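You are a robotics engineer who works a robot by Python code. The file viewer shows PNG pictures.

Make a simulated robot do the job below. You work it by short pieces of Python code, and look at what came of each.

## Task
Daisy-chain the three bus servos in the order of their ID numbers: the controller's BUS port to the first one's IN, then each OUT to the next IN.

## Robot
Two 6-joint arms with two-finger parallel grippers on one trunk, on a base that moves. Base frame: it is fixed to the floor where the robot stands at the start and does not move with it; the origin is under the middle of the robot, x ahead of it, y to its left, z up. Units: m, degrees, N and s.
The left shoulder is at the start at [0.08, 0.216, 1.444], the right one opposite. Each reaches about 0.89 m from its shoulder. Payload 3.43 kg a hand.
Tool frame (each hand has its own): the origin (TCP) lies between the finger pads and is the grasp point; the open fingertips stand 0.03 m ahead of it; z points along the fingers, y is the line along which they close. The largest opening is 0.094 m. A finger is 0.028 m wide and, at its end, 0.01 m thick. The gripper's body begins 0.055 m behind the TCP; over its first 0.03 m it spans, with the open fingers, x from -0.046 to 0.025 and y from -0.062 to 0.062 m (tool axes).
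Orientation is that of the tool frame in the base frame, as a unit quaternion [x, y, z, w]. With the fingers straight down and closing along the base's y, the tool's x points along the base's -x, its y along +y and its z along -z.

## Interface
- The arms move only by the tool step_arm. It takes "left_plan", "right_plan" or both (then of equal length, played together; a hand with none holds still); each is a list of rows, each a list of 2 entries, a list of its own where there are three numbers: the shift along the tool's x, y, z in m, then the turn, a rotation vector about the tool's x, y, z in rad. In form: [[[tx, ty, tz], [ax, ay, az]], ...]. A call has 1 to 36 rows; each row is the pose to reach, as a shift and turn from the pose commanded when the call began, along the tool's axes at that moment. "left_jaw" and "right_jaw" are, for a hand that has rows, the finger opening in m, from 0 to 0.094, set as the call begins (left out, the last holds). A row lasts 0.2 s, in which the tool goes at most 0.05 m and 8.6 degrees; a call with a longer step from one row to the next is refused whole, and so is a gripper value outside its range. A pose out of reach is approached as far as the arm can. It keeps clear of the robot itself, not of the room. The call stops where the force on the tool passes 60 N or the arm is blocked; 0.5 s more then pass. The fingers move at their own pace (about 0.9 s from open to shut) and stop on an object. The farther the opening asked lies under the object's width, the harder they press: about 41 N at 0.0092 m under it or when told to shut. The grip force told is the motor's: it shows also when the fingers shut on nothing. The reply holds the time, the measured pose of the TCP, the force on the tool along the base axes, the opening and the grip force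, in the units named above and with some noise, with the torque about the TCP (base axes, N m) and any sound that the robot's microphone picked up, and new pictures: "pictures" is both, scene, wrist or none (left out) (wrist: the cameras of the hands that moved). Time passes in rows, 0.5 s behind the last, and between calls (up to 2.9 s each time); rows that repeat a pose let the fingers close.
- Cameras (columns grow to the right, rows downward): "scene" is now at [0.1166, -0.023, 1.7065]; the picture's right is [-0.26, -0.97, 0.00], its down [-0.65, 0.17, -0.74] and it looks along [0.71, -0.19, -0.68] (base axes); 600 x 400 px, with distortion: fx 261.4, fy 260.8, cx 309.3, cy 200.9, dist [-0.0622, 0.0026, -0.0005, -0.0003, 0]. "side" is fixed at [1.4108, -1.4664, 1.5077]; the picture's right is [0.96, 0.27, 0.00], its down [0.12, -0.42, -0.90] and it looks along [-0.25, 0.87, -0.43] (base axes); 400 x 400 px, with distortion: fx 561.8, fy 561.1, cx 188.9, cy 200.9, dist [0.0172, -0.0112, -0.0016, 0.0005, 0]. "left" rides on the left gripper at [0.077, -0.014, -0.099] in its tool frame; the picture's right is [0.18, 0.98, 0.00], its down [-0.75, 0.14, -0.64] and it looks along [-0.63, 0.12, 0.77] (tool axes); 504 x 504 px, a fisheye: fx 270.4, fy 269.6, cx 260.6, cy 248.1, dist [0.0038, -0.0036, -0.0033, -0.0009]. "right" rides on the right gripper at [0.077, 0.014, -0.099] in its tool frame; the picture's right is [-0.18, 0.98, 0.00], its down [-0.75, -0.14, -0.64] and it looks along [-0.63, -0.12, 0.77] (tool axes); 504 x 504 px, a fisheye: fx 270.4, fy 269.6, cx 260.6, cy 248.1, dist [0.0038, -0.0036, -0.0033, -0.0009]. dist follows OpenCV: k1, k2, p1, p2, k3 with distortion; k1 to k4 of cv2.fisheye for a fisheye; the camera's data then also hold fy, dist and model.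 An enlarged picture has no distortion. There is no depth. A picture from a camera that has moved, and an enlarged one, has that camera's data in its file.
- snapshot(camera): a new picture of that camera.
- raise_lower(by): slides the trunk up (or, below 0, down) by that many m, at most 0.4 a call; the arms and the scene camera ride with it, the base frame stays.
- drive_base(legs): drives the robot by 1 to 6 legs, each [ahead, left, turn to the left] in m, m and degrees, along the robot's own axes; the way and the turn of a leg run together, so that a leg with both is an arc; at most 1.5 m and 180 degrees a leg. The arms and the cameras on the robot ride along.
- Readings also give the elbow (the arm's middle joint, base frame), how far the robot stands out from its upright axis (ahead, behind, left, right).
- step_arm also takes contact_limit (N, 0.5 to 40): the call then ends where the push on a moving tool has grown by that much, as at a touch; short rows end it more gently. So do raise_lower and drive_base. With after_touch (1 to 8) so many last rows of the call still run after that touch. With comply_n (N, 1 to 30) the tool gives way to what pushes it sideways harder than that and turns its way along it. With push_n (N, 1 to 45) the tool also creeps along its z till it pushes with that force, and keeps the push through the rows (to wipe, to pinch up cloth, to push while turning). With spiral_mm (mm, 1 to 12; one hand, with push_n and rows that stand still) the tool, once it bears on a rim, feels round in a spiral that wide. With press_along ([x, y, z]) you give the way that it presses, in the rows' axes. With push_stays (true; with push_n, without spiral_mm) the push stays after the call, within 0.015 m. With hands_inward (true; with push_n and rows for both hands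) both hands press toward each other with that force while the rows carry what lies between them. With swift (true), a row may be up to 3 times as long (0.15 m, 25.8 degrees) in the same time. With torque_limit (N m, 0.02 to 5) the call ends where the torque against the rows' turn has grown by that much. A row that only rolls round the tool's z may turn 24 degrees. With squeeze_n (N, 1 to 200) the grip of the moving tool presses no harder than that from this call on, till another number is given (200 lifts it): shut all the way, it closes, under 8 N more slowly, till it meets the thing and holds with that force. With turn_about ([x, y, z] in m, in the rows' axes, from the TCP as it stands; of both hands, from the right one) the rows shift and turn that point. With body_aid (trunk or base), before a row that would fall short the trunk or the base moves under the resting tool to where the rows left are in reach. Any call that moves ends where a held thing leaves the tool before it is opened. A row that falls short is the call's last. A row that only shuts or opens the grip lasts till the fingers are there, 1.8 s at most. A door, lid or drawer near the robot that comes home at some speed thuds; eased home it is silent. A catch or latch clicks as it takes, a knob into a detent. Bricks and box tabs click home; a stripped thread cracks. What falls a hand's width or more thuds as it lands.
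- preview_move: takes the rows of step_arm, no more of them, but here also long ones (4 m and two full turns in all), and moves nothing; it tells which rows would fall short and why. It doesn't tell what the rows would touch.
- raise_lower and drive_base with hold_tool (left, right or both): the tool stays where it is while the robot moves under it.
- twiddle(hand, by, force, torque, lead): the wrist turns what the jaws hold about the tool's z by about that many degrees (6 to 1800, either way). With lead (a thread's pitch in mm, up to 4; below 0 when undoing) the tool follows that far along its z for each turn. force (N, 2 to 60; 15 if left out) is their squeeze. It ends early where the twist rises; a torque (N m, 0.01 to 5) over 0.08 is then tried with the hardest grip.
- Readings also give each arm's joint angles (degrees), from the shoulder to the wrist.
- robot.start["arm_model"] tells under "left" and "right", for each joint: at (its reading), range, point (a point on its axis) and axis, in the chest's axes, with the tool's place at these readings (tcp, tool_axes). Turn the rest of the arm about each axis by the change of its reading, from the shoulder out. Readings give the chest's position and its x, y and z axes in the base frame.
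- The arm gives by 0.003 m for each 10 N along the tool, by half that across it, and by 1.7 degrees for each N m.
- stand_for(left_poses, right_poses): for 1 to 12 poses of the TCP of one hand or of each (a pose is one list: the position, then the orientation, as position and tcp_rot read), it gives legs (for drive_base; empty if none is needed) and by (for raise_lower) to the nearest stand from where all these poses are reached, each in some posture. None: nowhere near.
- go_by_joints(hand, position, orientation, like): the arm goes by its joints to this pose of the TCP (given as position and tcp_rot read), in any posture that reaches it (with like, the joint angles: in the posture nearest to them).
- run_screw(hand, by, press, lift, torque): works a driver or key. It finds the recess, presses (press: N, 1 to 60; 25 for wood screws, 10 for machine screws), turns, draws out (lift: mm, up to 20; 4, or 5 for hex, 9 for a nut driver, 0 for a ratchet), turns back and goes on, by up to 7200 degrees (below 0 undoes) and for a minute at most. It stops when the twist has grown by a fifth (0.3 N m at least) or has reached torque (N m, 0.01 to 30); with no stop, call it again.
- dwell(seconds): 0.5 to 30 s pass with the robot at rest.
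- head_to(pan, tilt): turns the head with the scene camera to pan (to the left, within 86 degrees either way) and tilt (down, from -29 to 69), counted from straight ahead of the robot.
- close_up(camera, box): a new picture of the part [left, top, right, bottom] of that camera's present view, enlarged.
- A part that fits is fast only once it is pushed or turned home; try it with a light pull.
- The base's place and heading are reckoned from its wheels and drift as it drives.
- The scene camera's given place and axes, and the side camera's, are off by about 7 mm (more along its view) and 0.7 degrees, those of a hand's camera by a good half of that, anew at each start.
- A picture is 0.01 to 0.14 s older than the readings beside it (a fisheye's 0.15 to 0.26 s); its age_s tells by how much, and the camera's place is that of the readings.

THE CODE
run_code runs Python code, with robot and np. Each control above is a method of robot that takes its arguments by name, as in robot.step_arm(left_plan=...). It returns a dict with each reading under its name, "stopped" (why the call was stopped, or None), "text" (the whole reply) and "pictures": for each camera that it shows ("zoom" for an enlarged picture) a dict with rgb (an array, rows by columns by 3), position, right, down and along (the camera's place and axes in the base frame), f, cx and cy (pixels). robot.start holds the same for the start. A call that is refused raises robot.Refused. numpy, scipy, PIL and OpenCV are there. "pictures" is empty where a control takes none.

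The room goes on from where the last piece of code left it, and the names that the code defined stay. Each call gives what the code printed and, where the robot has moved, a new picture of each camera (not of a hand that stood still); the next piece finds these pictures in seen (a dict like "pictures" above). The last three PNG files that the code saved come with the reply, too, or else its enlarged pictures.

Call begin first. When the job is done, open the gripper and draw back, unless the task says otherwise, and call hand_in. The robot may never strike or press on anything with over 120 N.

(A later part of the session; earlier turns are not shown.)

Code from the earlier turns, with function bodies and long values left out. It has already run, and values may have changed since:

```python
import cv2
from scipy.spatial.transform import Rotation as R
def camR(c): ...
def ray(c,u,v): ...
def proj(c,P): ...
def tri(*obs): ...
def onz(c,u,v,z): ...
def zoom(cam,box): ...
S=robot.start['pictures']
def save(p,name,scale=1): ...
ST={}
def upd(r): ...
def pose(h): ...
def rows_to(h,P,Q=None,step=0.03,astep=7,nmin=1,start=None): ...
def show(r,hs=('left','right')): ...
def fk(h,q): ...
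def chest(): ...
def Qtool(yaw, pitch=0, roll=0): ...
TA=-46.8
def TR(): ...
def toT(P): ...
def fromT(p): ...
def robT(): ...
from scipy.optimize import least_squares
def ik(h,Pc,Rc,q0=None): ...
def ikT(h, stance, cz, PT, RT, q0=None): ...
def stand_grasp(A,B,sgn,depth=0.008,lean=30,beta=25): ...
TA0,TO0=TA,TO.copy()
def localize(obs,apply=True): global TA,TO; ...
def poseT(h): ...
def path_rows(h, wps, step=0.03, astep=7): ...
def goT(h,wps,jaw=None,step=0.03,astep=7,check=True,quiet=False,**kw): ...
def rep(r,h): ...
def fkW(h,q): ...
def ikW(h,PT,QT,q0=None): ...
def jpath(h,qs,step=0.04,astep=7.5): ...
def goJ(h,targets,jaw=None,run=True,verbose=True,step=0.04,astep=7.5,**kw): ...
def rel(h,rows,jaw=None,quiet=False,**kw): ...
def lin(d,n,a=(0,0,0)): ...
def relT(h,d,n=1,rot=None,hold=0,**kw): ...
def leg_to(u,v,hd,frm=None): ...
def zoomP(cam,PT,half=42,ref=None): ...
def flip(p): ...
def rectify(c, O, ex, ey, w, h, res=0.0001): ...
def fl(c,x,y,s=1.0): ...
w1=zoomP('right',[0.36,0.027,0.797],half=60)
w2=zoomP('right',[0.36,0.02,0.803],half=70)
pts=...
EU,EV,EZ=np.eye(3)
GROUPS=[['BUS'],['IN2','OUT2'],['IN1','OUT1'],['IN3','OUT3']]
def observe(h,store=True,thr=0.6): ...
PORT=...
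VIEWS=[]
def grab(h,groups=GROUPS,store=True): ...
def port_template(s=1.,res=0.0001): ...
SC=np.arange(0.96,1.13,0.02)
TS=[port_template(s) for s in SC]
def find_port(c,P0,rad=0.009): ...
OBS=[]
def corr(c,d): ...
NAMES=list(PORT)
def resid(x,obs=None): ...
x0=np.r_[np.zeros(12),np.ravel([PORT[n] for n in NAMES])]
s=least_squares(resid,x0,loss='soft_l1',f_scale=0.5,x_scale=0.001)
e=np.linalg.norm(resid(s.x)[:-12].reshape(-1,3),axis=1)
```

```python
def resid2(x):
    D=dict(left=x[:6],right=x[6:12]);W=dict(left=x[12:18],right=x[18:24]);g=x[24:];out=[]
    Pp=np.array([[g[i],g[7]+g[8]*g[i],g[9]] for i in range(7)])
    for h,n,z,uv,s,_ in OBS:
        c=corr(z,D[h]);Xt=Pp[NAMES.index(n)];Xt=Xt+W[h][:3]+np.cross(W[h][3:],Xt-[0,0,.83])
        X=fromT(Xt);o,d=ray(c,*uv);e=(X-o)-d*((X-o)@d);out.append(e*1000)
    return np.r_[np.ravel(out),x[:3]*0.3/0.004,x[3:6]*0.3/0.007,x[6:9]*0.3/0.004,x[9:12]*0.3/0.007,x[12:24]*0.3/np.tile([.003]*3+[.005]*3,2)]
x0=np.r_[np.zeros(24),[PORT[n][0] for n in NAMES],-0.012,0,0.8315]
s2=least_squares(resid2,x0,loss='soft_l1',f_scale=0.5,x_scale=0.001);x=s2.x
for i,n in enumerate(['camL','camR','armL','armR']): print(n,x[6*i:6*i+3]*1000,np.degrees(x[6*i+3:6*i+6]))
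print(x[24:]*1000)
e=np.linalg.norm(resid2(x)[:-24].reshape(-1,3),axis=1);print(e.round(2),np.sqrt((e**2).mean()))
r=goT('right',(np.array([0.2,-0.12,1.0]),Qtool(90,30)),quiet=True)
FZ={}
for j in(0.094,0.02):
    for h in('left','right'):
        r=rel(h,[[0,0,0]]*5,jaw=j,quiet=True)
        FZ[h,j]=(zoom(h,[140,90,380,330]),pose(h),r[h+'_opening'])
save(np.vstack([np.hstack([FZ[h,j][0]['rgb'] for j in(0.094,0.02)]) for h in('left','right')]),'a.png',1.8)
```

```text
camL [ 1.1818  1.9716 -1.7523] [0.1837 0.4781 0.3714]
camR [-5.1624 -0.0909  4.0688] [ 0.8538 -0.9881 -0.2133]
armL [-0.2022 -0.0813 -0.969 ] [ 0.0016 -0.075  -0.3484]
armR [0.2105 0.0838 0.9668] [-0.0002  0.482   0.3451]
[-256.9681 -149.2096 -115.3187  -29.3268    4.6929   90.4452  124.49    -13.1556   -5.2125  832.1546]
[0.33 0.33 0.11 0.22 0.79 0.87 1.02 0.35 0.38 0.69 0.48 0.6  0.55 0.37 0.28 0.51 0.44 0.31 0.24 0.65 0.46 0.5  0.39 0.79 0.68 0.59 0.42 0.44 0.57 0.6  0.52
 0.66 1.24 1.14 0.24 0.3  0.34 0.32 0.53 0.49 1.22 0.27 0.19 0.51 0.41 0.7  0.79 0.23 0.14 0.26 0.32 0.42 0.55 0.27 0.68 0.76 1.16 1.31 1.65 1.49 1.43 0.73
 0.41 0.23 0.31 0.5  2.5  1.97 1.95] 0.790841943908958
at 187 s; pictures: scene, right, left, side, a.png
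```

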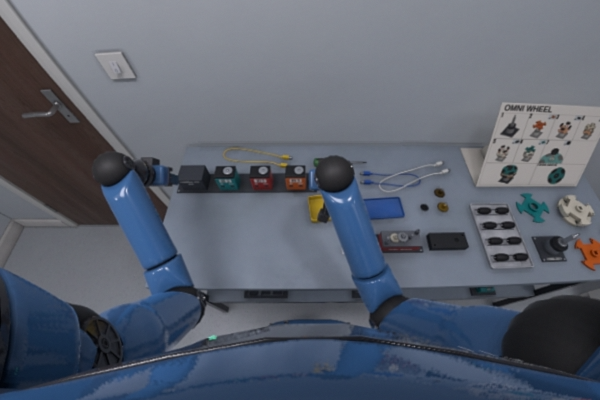

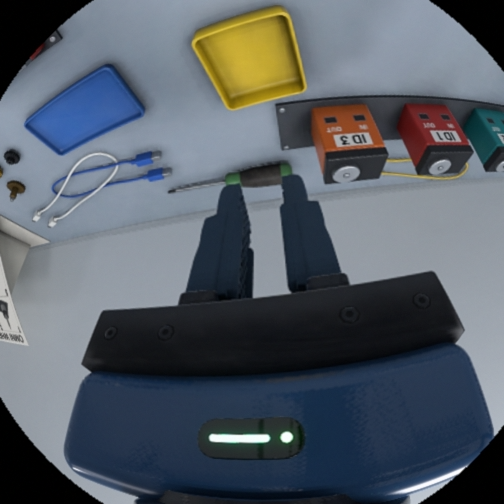

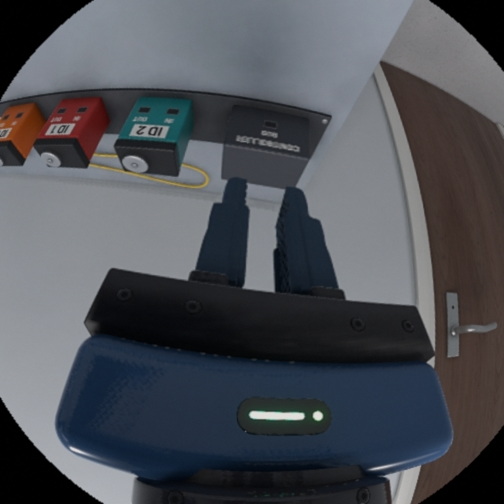

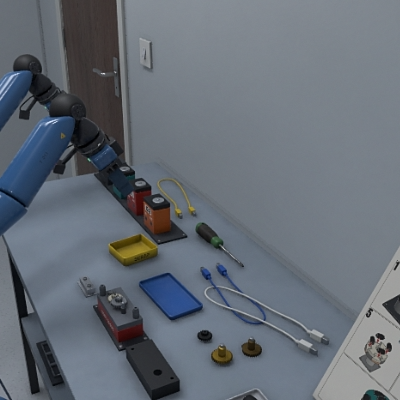

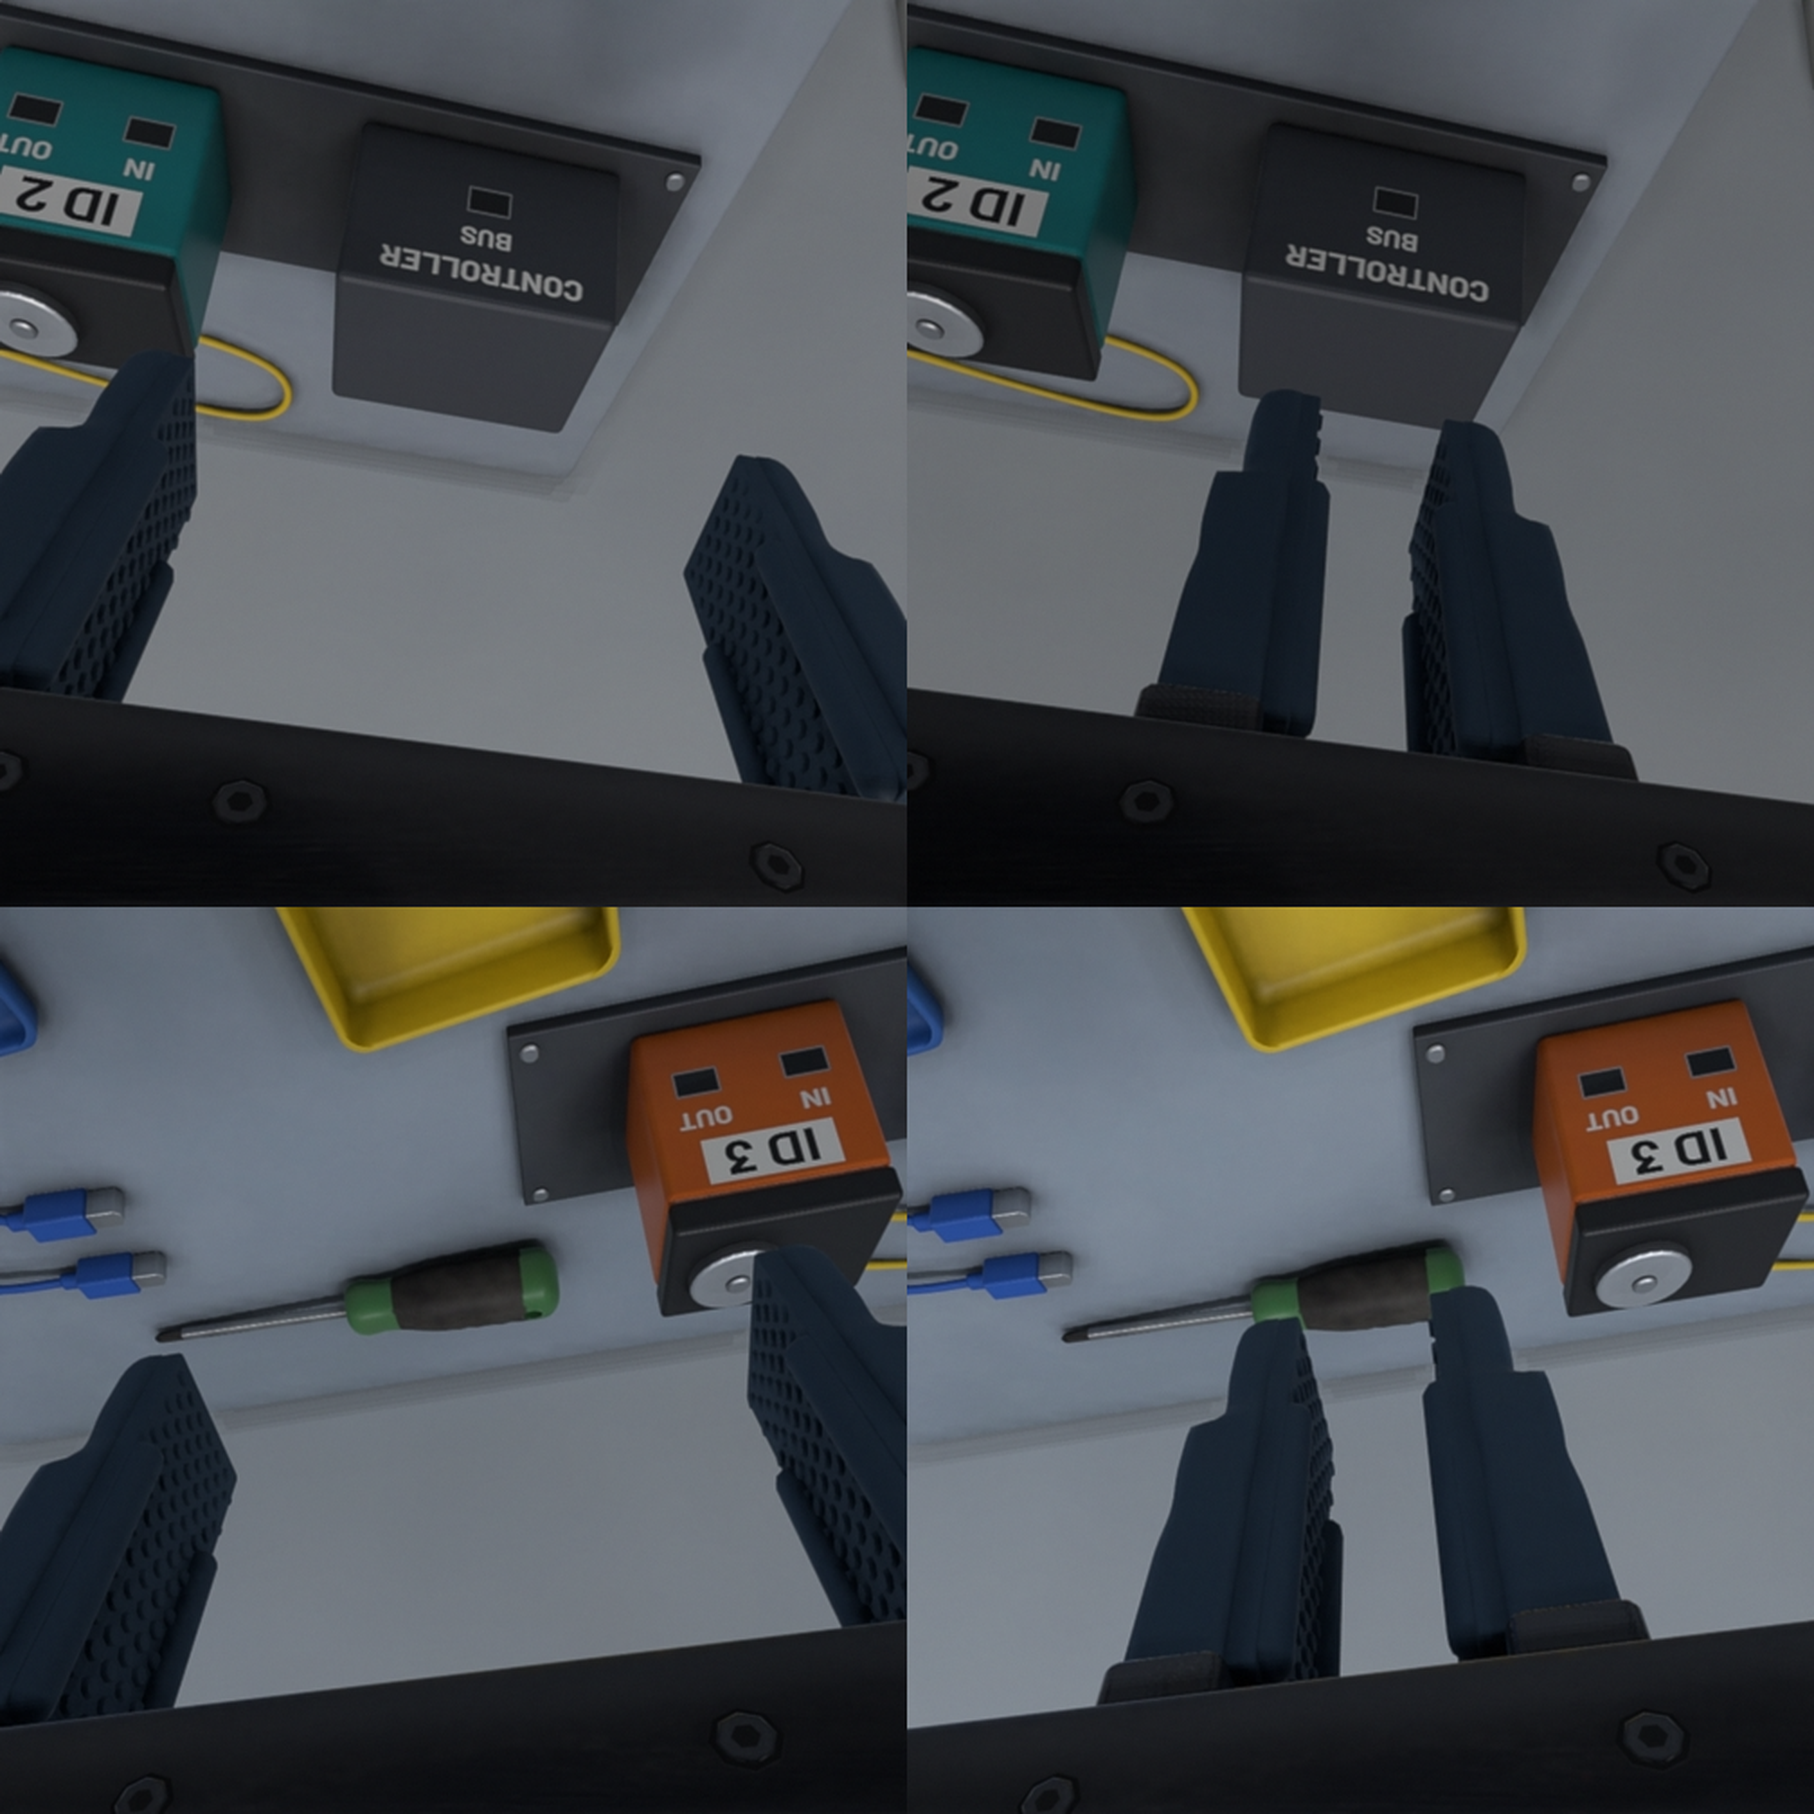

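```python
FO=[('left',0.094,193,356,1,-1),('left',0.094,740,456,1,1),('left',0.094,684,574,-1,1),('left',0.02,413,396,1,-1),('left',0.02,539,421,1,1),
('right',0.094,181,447,1,-1),('right',0.094,237,572,-1,-1),('right',0.094,754,344,1,1),('right',0.02,394,412,1,-1),('right',0.02,523,385,1,1)]
def tool_pt(c,ps,u,v,z=0.03):
    o,d=ray(c,u,v);p,q=ps;o=q.inv().apply(o-p);d=q.inv().apply(d);return o+d*(z-o[2])/d[2]
for xx in(s.x,s2.x):
  D=dict(left=xx[:6],right=xx[6:12])
  for h,j,u,v,sx,sy in FO:
    z,ps,op=FZ[h,j];print(h,j,op,tool_pt(corr(z,D[h]),ps,(u+.5)/1.8-.5,(v+.5)/1.8-.5)*1000)
def resid3(x):
    out=[resid2(x[:-3])];D=dict(left=x[:6],right=x[6:12]);hw,zt,dy=x[-3:]
    for h,j,u,v,sx,sy in FO:
        z,(p,q),op=FZ[h,j];X=p+q.apply([sx*hw,sy*(op/2+dy),zt]);o,d=ray(corr(z,D[h]),(u+.5)/1.8-.5,(v+.5)/1.8-.5)
        out.append(((X-o)-d*((X-o)@d))*1000*3)
    out.append([(zt-0.03)*500]);return np.concatenate(out)
s3=least_squares(resid3,np.r_[s2.x,0.011,0.03,0.0],loss='soft_l1',f_scale=0.5,x_scale=0.001);x=s3.x
for i,n in enumerate(['camL','camR','armL','armR']): print(n,x[6*i:6*i+3]*1000,np.degrees(x[6*i+3:6*i+6]))
print(x[24:]*1000);e=np.linalg.norm(resid2(x[:-3])[:-24].reshape(-1,3),axis=1);print(np.sqrt((e**2).mean()));print(resid3(x)[-31:-1].reshape(-1,3)/3)
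```

```text
left 0.094 0.094 [ 12.8901 -47.9975  30.    ]
left 0.094 0.094 [12.2866 48.6193 30.    ]
left 0.094 0.094 [-15.0163  48.3207  30.    ]
left 0.02 0.0201 [ 12.8207 -11.0049  30.    ]
left 0.02 0.0201 [12.3224 11.3503 30.    ]
right 0.094 0.0939 [ 13.6056 -49.7531  30.    ]
right 0.094 0.0939 [-13.7746 -49.849   30.    ]
right 0.094 0.0939 [14.3299 45.0857 30.    ]
right 0.02 0.0202 [ 13.2544 -12.8746  30.    ]
right 0.02 0.0202 [14.0896  8.6469 30.    ]
left 0.094 0.094 [ 13.6311 -47.2099  30.    ]
left 0.094 0.094 [13.0739 48.765  30.    ]
left 0.094 0.094 [-14.0319  48.4423  30.    ]
left 0.02 0.0201 [ 13.579  -10.4085  30.    ]
left 0.02 0.0201 [13.0937 11.7977 30.    ]
right 0.094 0.0939 [ 12.4692 -50.5688  30.    ]
right 0.094 0.0939 [-15.0831 -50.61    30.    ]
right 0.094 0.0939 [13.1719 45.0107 30.    ]
right 0.02 0.0202 [ 12.1048 -13.4755  30.    ]
right 0.02 0.0202 [12.9403  8.213  30.    ]
camL [ 0.2192  1.5864 -2.0851] [0.2967 0.3269 0.3954]
camR [-1.6403 -1.9522  3.0786] [ 1.2026 -0.547  -0.1844]
armL [ 0.8592 -0.2131 -0.5884] [ 0.0011 -0.0304 -0.1734]
armR [-0.855   0.208   0.5961] [0.001  0.4814 0.1733]
[-257.6629 -149.9557 -116.1344  -30.126     3.9248   89.6824  123.8365  -12.9445   -6.7167  831.8881   13.7269   29.4567    0.8332]
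0.8854878788213163
[[ 0.1212 -0.007   0.1532]
 [-0.0127 -0.1343 -0.2197]
 [-0.0303  0.0557  0.0943]
 [-0.0612  0.1812  0.1343]
 [ 0.0433 -0.2079 -0.2299]
 [-0.0269 -0.0367 -0.0641]
 [-0.1307  0.1054 -0.1896]
 [-0.1106  0.3554  0.4273]
 [-0.0265 -0.3473 -0.3498]
 [ 0.0555  0.1642  0.238 ]]
at 187 s; pictures: none, as the robot has not moved
```

```python
DC=dict(left=s3.x[:6].copy(),right=s3.x[6:12].copy())
def cfix(c,h): return corr(c,DC[h]) if h in DC else c
def snap(h): return cfix(robot.snapshot(camera=h)['pictures'][h],h)
def zoom(cam,box): return cfix(robot.close_up(camera=cam,box=[int(b) for b in box])['pictures']['zoom'],cam)
def zoomP(cam,PT,half=42,ref=None):
    c=ref if ref is not None else snap(cam)
    u,v=proj(c,fromT(PT))[0];H,W=c['rgb'].shape[:2]
    l=int(np.clip(round(u-half),0,W-2*half));t=int(np.clip(round(v-half),0,H-2*half))
    return zoom(cam,[l,t,l+2*half,t+2*half])
g=s3.x[24:34];PW={n:fromT([g[i],g[7]+g[8]*g[i],g[9]]) for i,n in enumerate(NAMES)}
TA+=np.degrees(g[8]);PORT={n:toT(p) for n,p in PW.items()};print(PORT)
for n,(a,b) in pts.items():
    Pp,e=tri(fl(cfix(w1,'right'),*a,2),fl(cfix(w2,'right'),*b,2));print(n,toT(Pp)*1000,e)
def topview(c,u0,u1,v0,v1,z,res=0.0005,grid=0.05):
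    im=rectify(c,[(u0+u1)/2,(v0+v1)/2,z],EU,EV,u1-u0,v1-v0,res).copy()
    for u in np.arange(np.ceil(u0/grid)*grid,u1,grid):
        x=int((u-u0)/res);cv2.line(im,(x,0),(x,8),(255,255,0),1);cv2.putText(im,'%.2f'%u,(x-15,22),0,0.4,(255,255,0),1)
        for v in np.arange(np.ceil(v0/grid)*grid,v1,grid): cv2.drawMarker(im,(x,int((v1-v)/res)),(255,255,0),0,5)
    for v in np.arange(np.ceil(v0/grid)*grid,v1,grid):
        y=int((v1-v)/res);cv2.putText(im,'%.2f'%v,(2,y+4),0,0.4,(255,255,0),1)
    return im
r=goT('left',(np.array([-0.1,0.09,0.99]),Qtool(90,18)),jaw=0.094)
y1=zoom('left',[60,20,460,290])
save(topview(y1,-0.3,0.2,-0.05,0.25,0.80,0.0004),'a.png')
```

```text
{'BUS': array([-0.2576, -0.0129,  0.8319]), 'IN2': array([-0.1499, -0.0129,  0.8319]), 'OUT2': array([-0.1161, -0.0129,  0.8319]), 'IN1': array([-0.03  , -0.0129,  0.8319]), 'OUT1': array([ 0.004 , -0.0129,  0.8319]), 'IN3': array([ 0.0898, -0.0129,  0.8319]), 'OUT3': array([ 0.1239, -0.0129,  0.8319])}
body top back tipside [352.7505  21.5252 816.9186] [0.0002, 0.0002]
body top back rear [376.6482  20.1615 817.339 ] [0.0001, 0.0001]
body top front rear [375.4943   8.5549 819.3093] [0.0, 0.0]
body top front tipside [351.7523   9.9859 819.0811] [0.0001, 0.0001]
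body bot front tipside [352.2532  10.4566 803.9539] [0.0003, 0.0003]
body bot front rear [376.054    9.1016 803.7546] [0.0, 0.0]
tip top back [341.7227  19.9256 817.1362] [0.0003, 0.0003]
tip top front [341.325   13.4    815.1892] [0.0003, 0.0003]
tip bot front [341.3424  13.4334 803.8251] [0.0003, 0.0003]
tip end [339.6444  15.9083 817.2874] [0.0004, 0.0004]
boot end [386.086   13.9733 809.6609] [0.0002, 0.0002]
B tip top back [343.8995  59.1089 817.2852] [0.0004, 0.0004]
B tip top front [343.7831  51.4588 817.5115] [0.0003, 0.0003]
B tip bot front [343.572   51.4015 805.8655] [0.0002, 0.0002]
left T [-0.1016  0.0891  0.9904] F [-0.3 -0.4 -0.8] M [-0.01 -0.01  0.01] open 0.0938 0.0 J [3.8, 40.8, 0.0, 69.2, 1.1, -92.1, -3.5] []
at 190 s; pictures: scene, left, side, a.png
```

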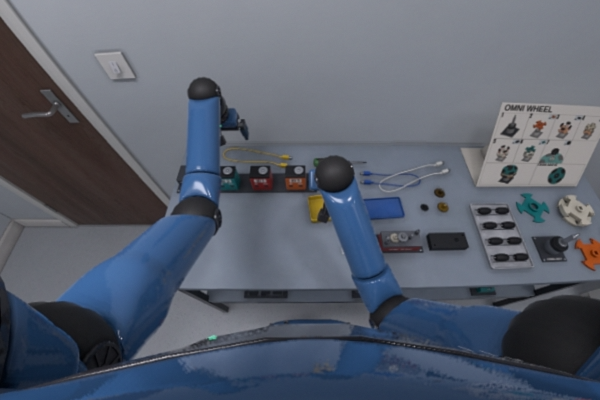

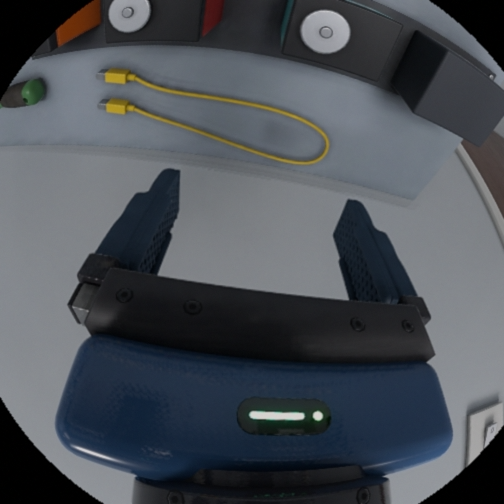

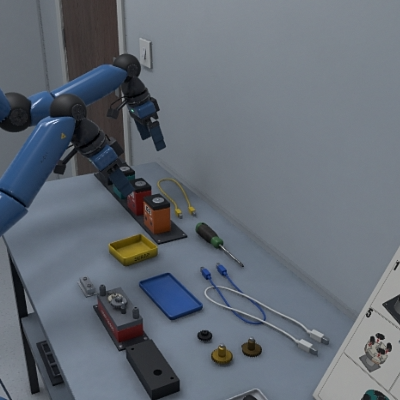

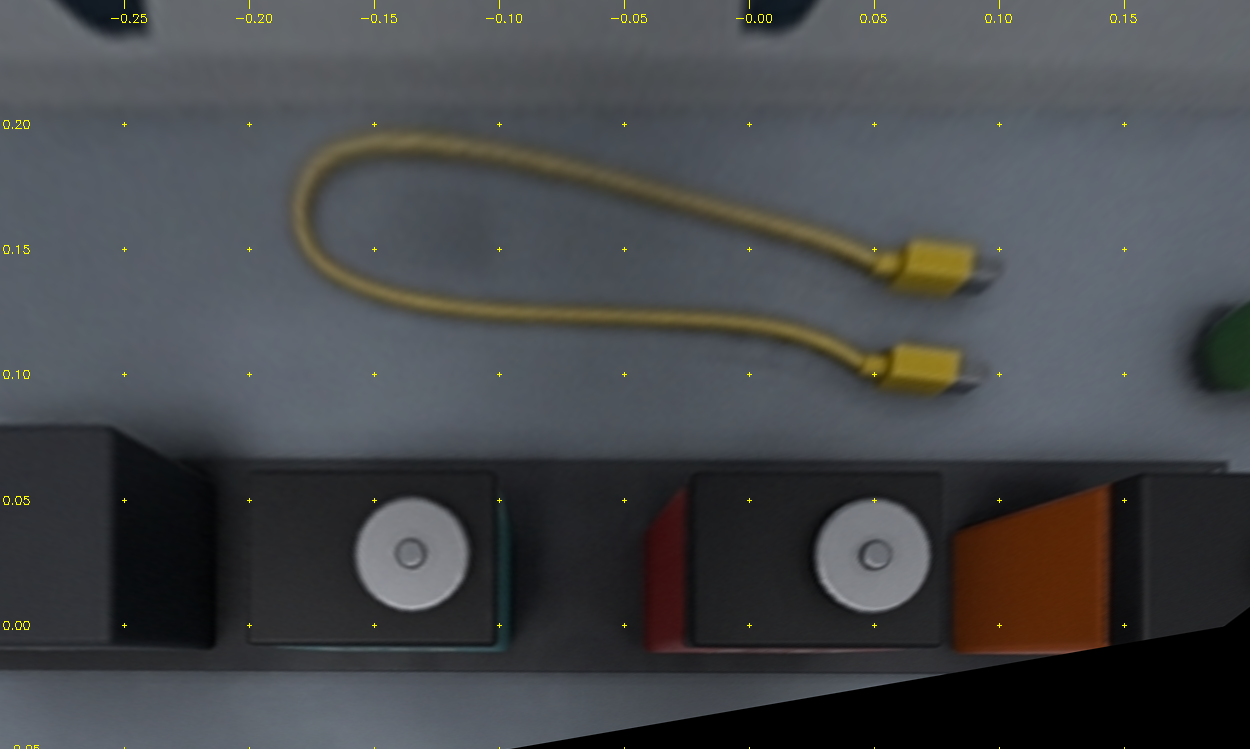

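```python
def toT0(P): return R.from_euler('z',TA0,degrees=True).inv().apply(np.array(P)-TO0)
print('leg foot',toT0(onz(S['scene'],312,391,0)),toT0(onz(S['side'],35,394,0)),toT0(onz(S['scene'],403,216,0)))
print('robot',robT(),ST['chest position'])
for vv in(-0.63,-0.605):
  for cz in(1.25,1.2,1.15):
    for pit in(8,15):
        Q=Qtool(140,pit);Pp=np.array([-0.16,0.138,0.80])-Q.apply([0,0,0.03])
        q,e=ikT('left',(0.15,vv,90),cz,Pp,Q);print(vv,cz,pit,q.round(0),round(e,3))
save(zoom('scene',[130,250,450,360]),'a.png',2)
```

```text
leg foot [-0.349  -0.3349 -0.    ] [-0.2963 -0.3224  0.    ] [ 1.2346 -0.3409  0.    ]
robot [ 0.1547 -0.629  89.9955] [0.5101, -0.7132, 1.3615]
-0.63 1.25 8 [  6.  66.   0.  12.  -6. -70.  45.] 0.016
-0.63 1.25 15 [  4.  65.   0.  12. -12. -67.  49.] 0.003
-0.63 1.2 8 [  6.  70.   0.  12.  -6. -76.  45.] 0.005
-0.63 1.2 15 [  4.  60.   0.  33. -11. -82.  46.] 0.0
-0.63 1.15 8 [  6.  69.   0.  23.  -6. -87.  44.] 0.0
-0.63 1.15 15 [  4.  60.   0.  41. -11. -91.  45.] 0.0
-0.605 1.25 8 [  6.  61.   0.  22.  -6. -77.  45.] 0.0
-0.605 1.25 15 [  4.  52.   0.  40. -11. -81.  46.] 0.0
-0.605 1.2 8 [  6.  58.   0.  38.  -6. -90.  44.] 0.0
-0.605 1.2 15 [  4.  52.   0.  49. -11. -90.  45.] 0.0
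-0.605 1.15 8 [  6.  59.   0.  45.  -6. -98.  43.] 0.0
-0.605 1.15 15 [  4.  53.   0.  55. -11. -97.  43.] 0.0
at 190 s; pictures: a.png
```

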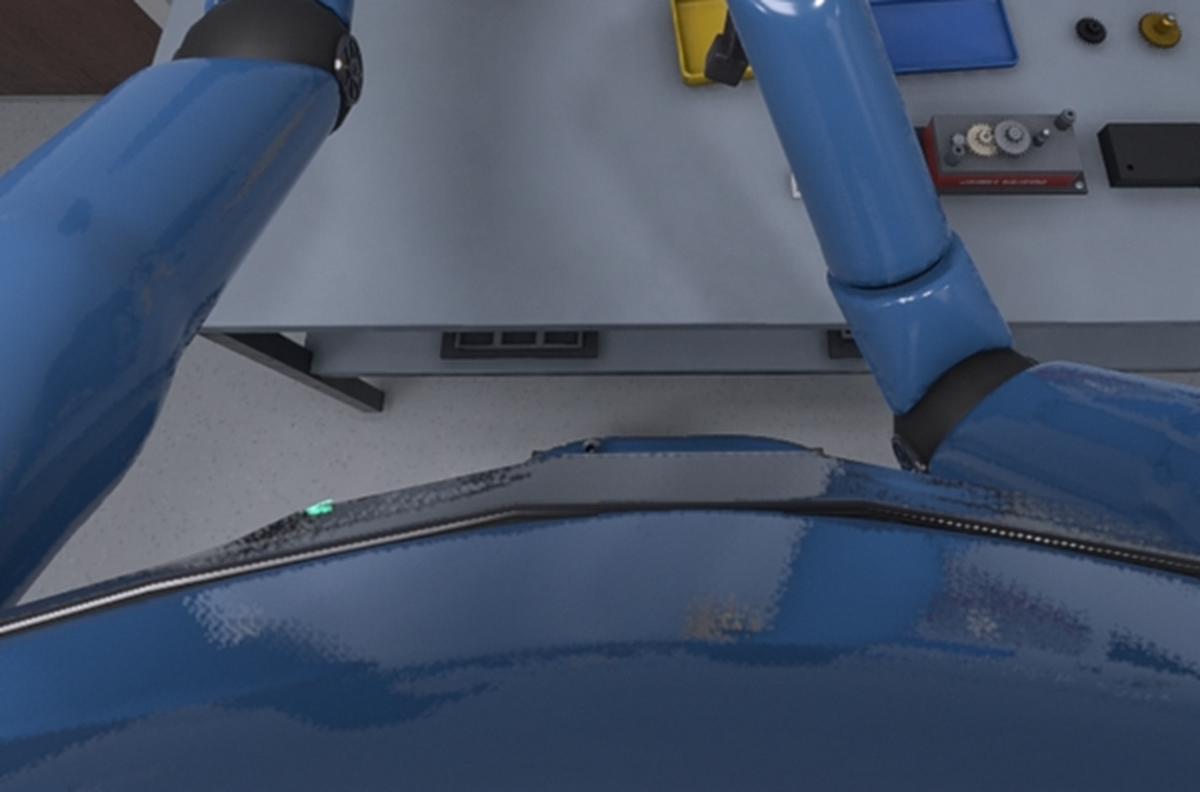

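```python
r=goJ('right',(np.array([0.42,-0.06,1.18]),Qtool(90,50)),verbose=False)
r=goJ('left',(np.array([-0.13,0.02,1.1]),Qtool(110,30)),verbose=False)
r=upd(robot.drive_base(legs=[[0.028,0,0]]));print(r['stopped'],robT())
r=upd(robot.raise_lower(by=-0.13));print(r['stopped'],r['chest position'],toT(r['left_elbow']),toT(r['right_elbow']))
Qy=Qtool(140,8);Py=np.array([-0.16,0.138,0.80])-Qy.apply([0,0,0.03])
r=goT('left',[(Py+[0,-0.02,0.11],Qtool(140,12)),(Py+[0,0,0.05],Qy)],jaw=0.03)
y2=zoom('left',[170,100,370,300]);save(flip(y2),'a.png',2)
```

```text
right T [ 0.4206 -0.0609  1.1772] F [-0.6 -0.7 -0.9] M [ 0.01 -0.02  0.02] open 0.0202 0.1 J [9.2, 21.4, 0.0, 133.6, 7.4, -105.4, -3.7] []
left T [-0.1305  0.0205  1.1005] F [-0.1 -0.3 -0.1] M [ 0.01 -0.    0.  ] open 0.0938 0.0 J [4.0, 32.7, 0.0, 103.3, -8.1, -106.9, 11.7] []
None [ 0.1559 -0.5961 90.0955]
None [0.5292, -0.6927, 1.2318] [-0.077  -0.2954  0.947 ] [ 0.397  -0.3533  0.9088]
left T [-0.1565  0.1367  0.8803] F [-0.3 -0.3 -0.4] M [0.01 0.01 0.  ] open 0.0299 0.1 J [6.4, 57.1, 0.0, 42.6, -5.4, -94.1, 42.8] []
at 199 s; pictures: scene, right, left, side, a.png
```

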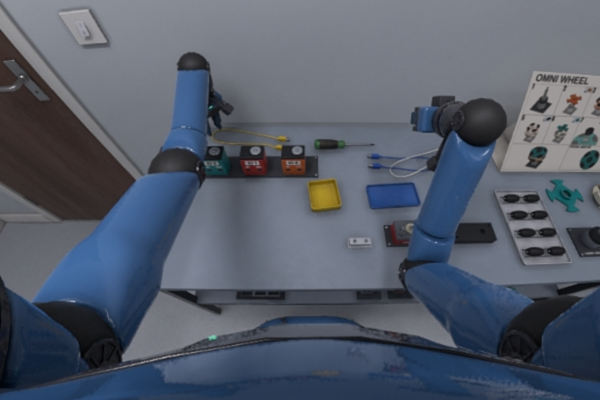

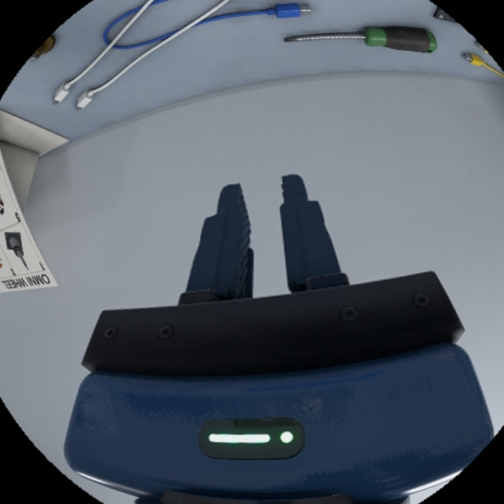

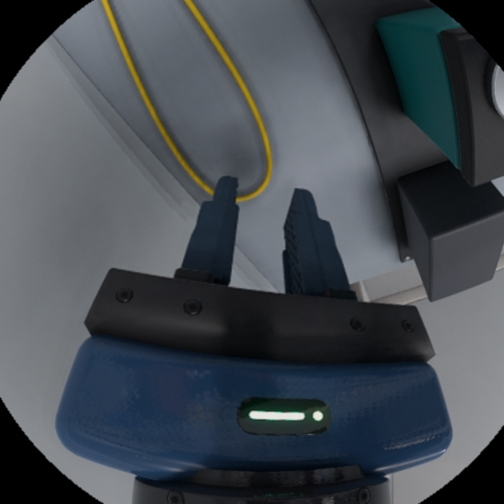

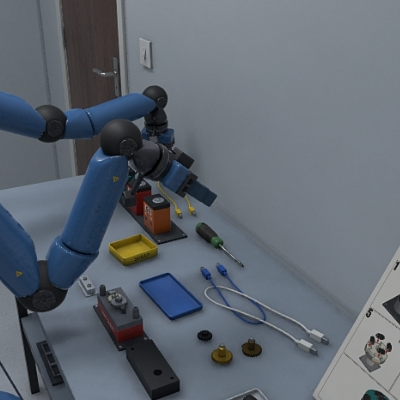

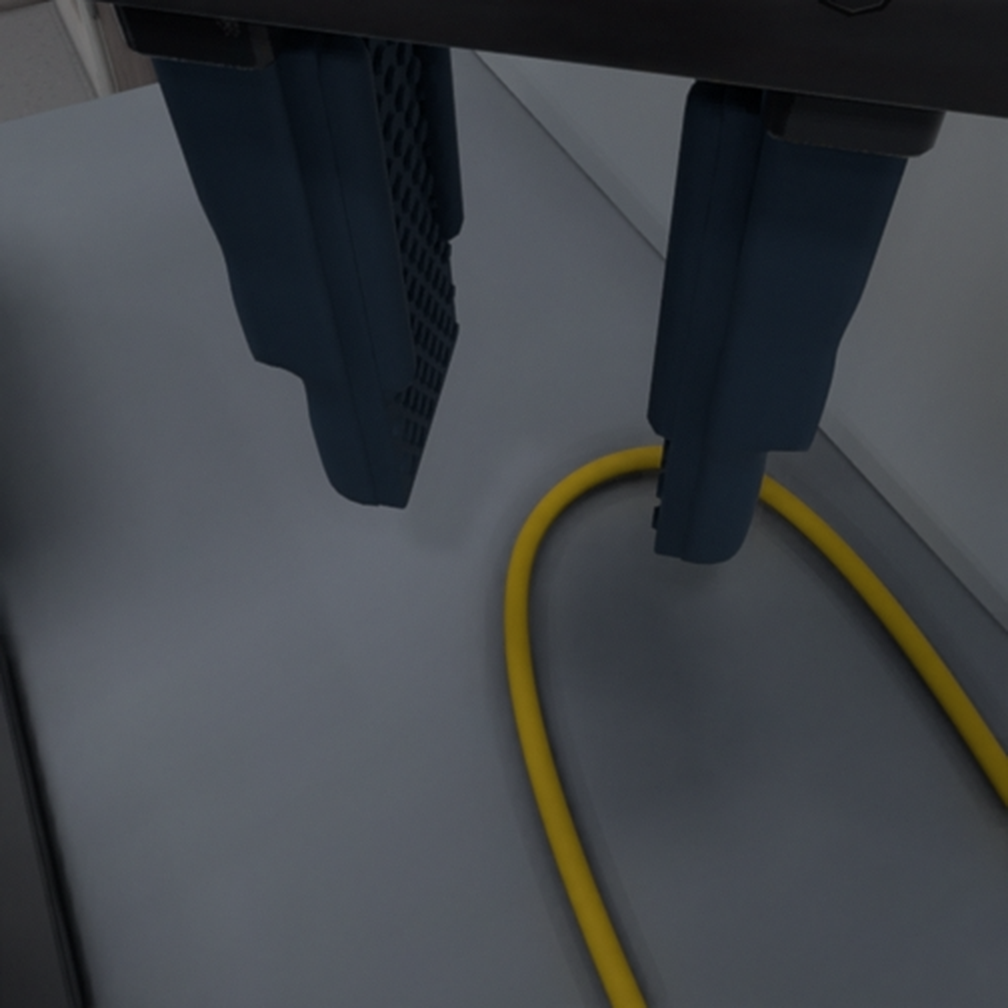

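```python
for x,y in[(540,515),(517,600),(522,700),(560,850),(610,465)]: print(toT(onz(*fl(y2,x,y,2),0.802)))
r=relT('left',[-0.001,-0.002,-0.038],6)
r=relT('left',[0,0,-0.022],22,contact_limit=3)
p,q=poseT('left');print('low corner',p+q.apply([0.0137,0,0.03]))
y3=zoom('left',[190,130,340,280]);save(flip(y3),'a.png',2)
```

```text
[-0.178  0.149  0.802]
[-0.1655  0.1378  0.802 ]
[-0.1503  0.1305  0.802 ]
[-0.1289  0.125   0.802 ]
[-0.1814  0.1652  0.802 ]
left T [-0.1566  0.1341  0.8419] F [-0.2  0.8  0.9] M [-0.01 -0.01 -0.01] open 0.0299 0.0 J [6.6, 56.2, 0.0, 37.8, -5.4, -88.3, 43.2] []
STOPPED stopped in row 13 (left hand): the force on the tool changed by as much as was asked; the commanded pose now lies on the row's line, as far along as the tool got
left T [-0.157   0.1344  0.8305] F [-1.2 -0.3  1.2] M [0.   0.07 0.01] open 0.0299 0.1 J [6.6, 56.5, 0.0, 35.2, -5.3, -86.0, 43.4] []
low corner [-0.1497  0.1282  0.7989]
at 204 s; pictures: scene, left, side, a.png
```

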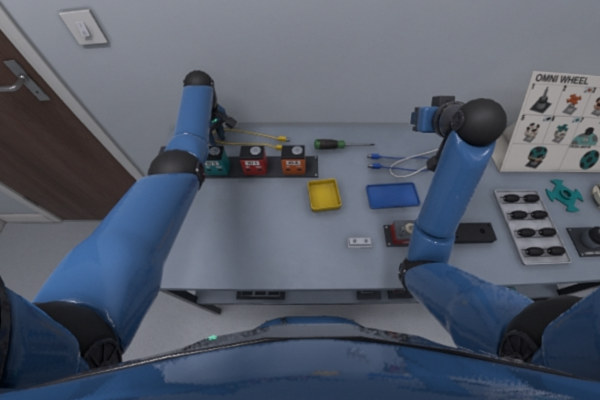

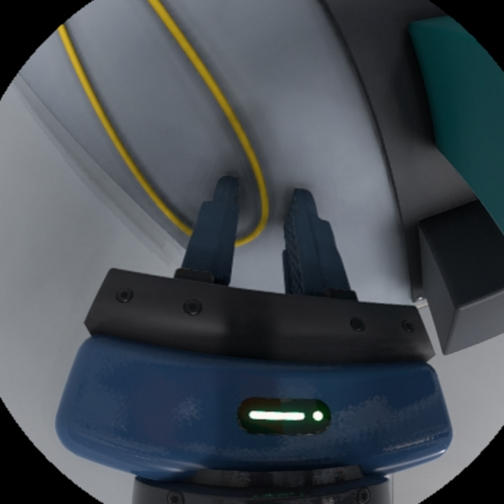

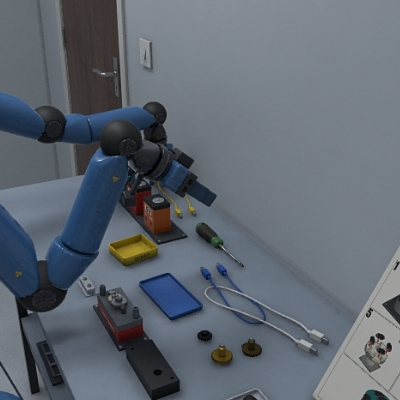

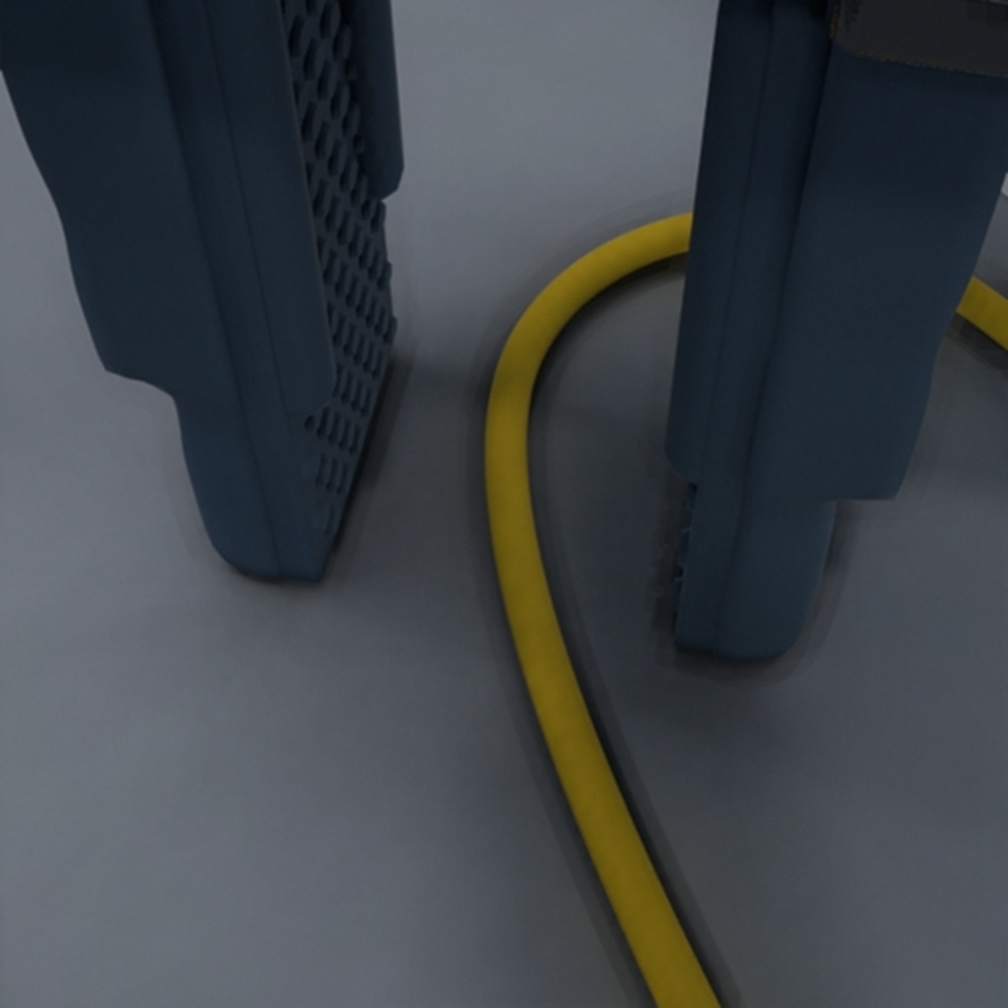

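```python
ZT=0.7995
r=rel('left',[[0,0,0]]*7,jaw=0.0,squeeze_n=15)
r=relT('left',[0.01,-0.01,0.07],8)
save(flip(zoom('left',[190,130,340,280])),'a.png',1.5)
```

```text
left T [-0.157   0.1351  0.8308] F [-0.3  0.7  1.2] M [0.01 0.01 0.  ] open 0.0032 17.2 J [6.5, 56.2, 0.0, 35.8, -5.2, -86.0, 43.4] []
left T [-0.1475  0.1242  0.9005] F [ 0.2 -0.6 -0.2] M [-0.04 -0.01  0.01] open 0.0032 16.6 J [5.7, 54.4, 0.0, 52.0, -5.4, -100.8, 42.8] []
at 209 s; pictures: scene, left, side, a.png
```

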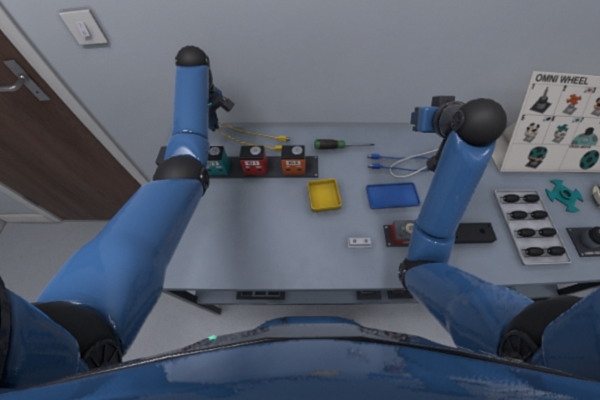

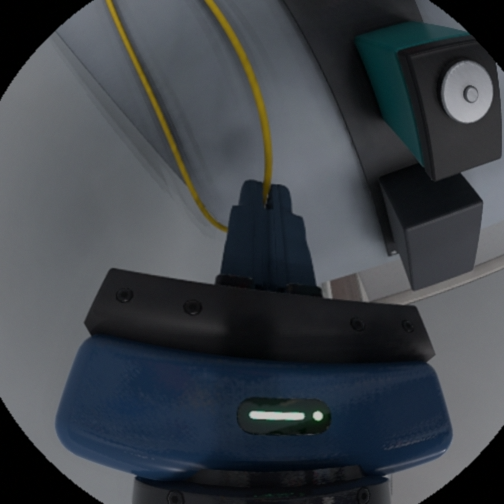

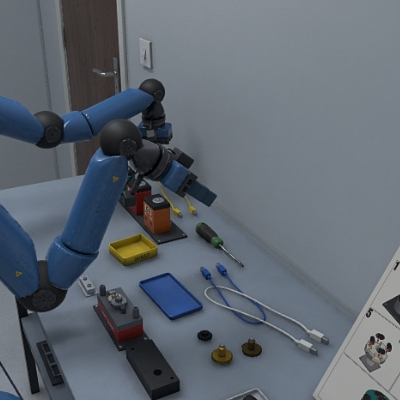

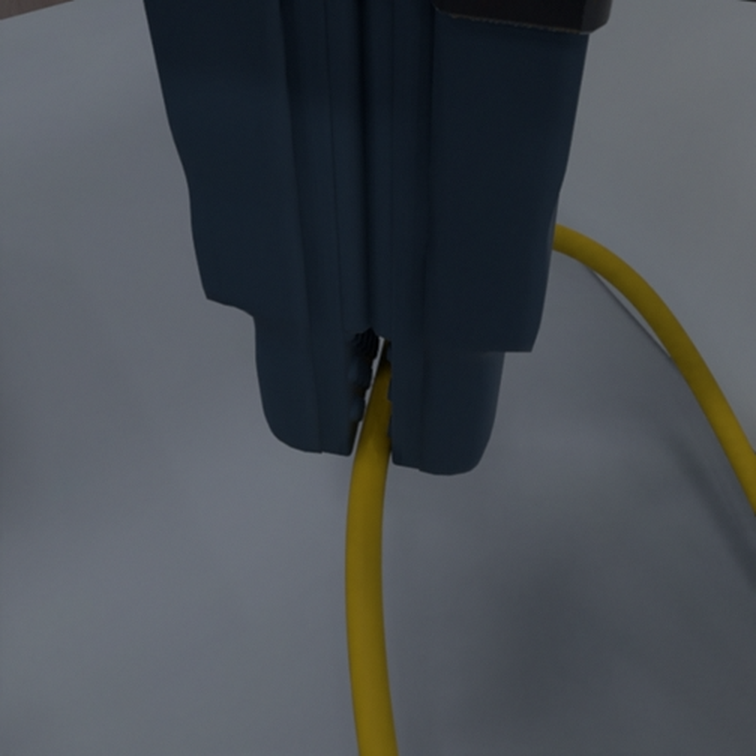

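```python
r=goT('left',(np.array([-0.07,0.12,0.97]),Qtool(130,22)),step=0.012)
r=upd(robot.raise_lower(by=0.15));print(r['stopped']);save(snap('side'),'a.png',2)
r=upd(robot.raise_lower(by=0.12));print(r['stopped'],r['chest position']);rep(r,'left')
r=upd(robot.head_to(pan=10,tilt=52));print(r['stopped'])
```

```text
left T [-0.07    0.1218  0.9711] F [-0.8  0.1 -0.3] M [ 0.06 -0.03 -0.02] open 0.0032 17.1 J [-4.3, 48.7, 0.0, 74.0, -16.1, -105.8, 37.3] []
None
None [0.5283, -0.6927, 1.501]
left T [-0.0701  0.121   1.2404] F [ 0.4  0.3 -0.5] M [-0.04  0.01  0.01] open 0.0032 17.1 J [-4.3, 48.7, 0.0, 74.1, -16.0, -105.8, 37.3] []
None
at 219 s; pictures: scene, right, left, side, a.png
```

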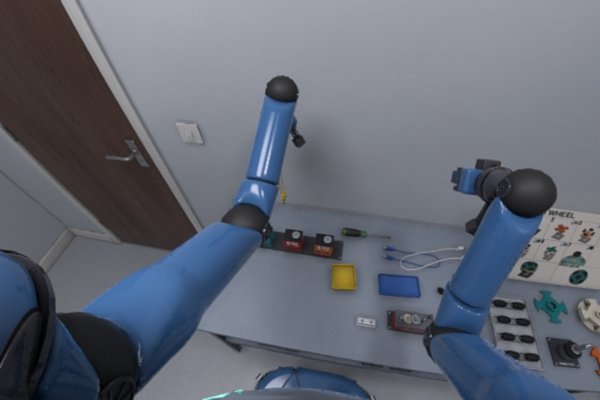

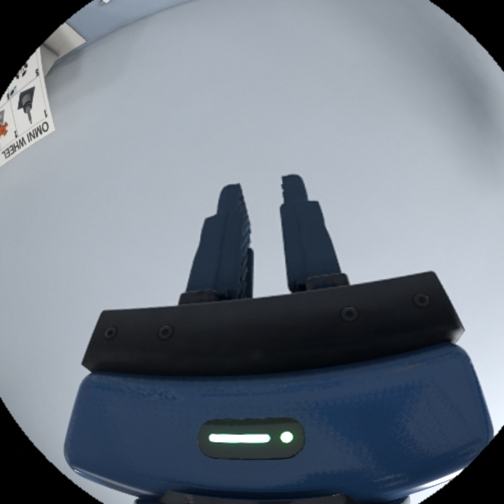

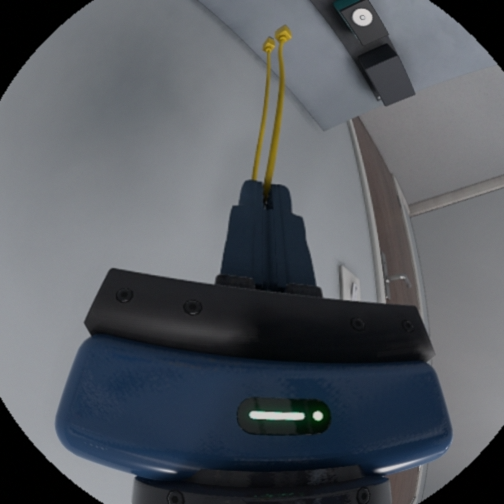

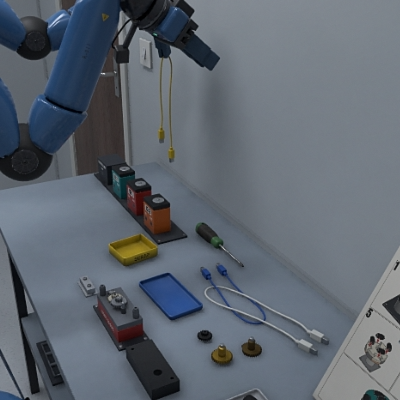

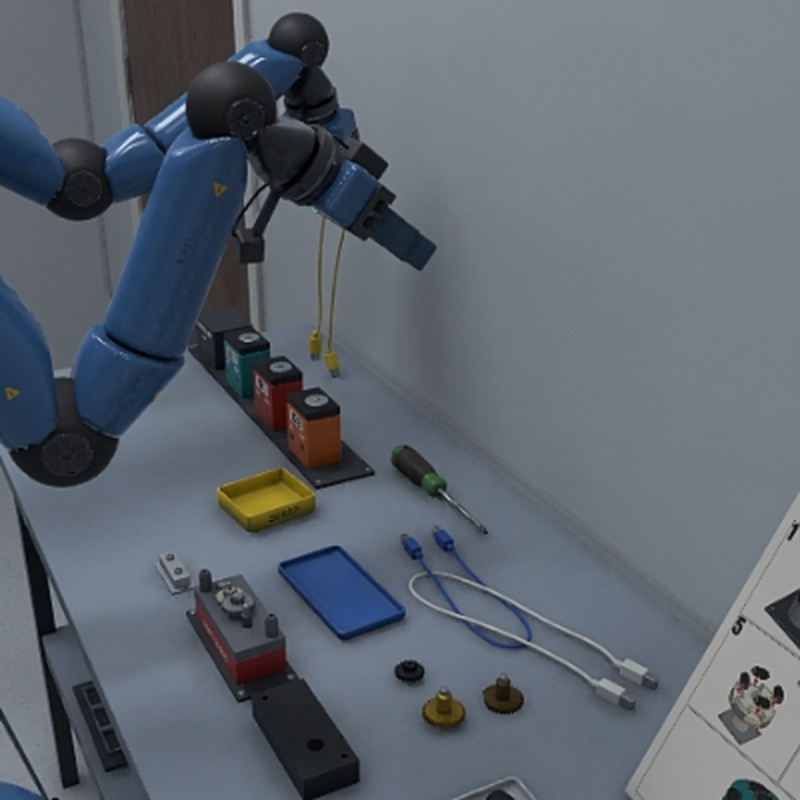

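```python
def tipT(P,Q): return (np.array(P,float)-Q.apply([0,0,0.03]),Q)
r=goT('left',[tipT([-0.07,0.12,1.26],Qtool(120,38))],step=0.01,astep=3)
r=goT('left',[tipT([-0.12,0.0,1.26],Qtool(110,46)),tipT([-0.19,-0.09,1.24],Qtool(110,56))],step=0.01,astep=3)
r=upd(robot.dwell(seconds=2))
save(zoom('side',[20,20,220,220]),'a.png',2)
```

```text
left T [-0.062   0.1025  1.2829] F [ 0.3 -0.6 -0.8] M [-0.   -0.03  0.01] open 0.0032 17.3 J [-7.2, 40.5, 0.0, 93.7, -22.1, -101.2, 26.5] []
left T [-0.1815 -0.1106  1.2587] F [0.9 0.5 1. ] M [-0.01 -0.01 -0.01] open 0.0032 16.7 J [13.7, 0.1, 0.0, 143.5, -5.1, -87.7, 3.6] []
at 229 s; pictures: scene, left, side, a.png
```

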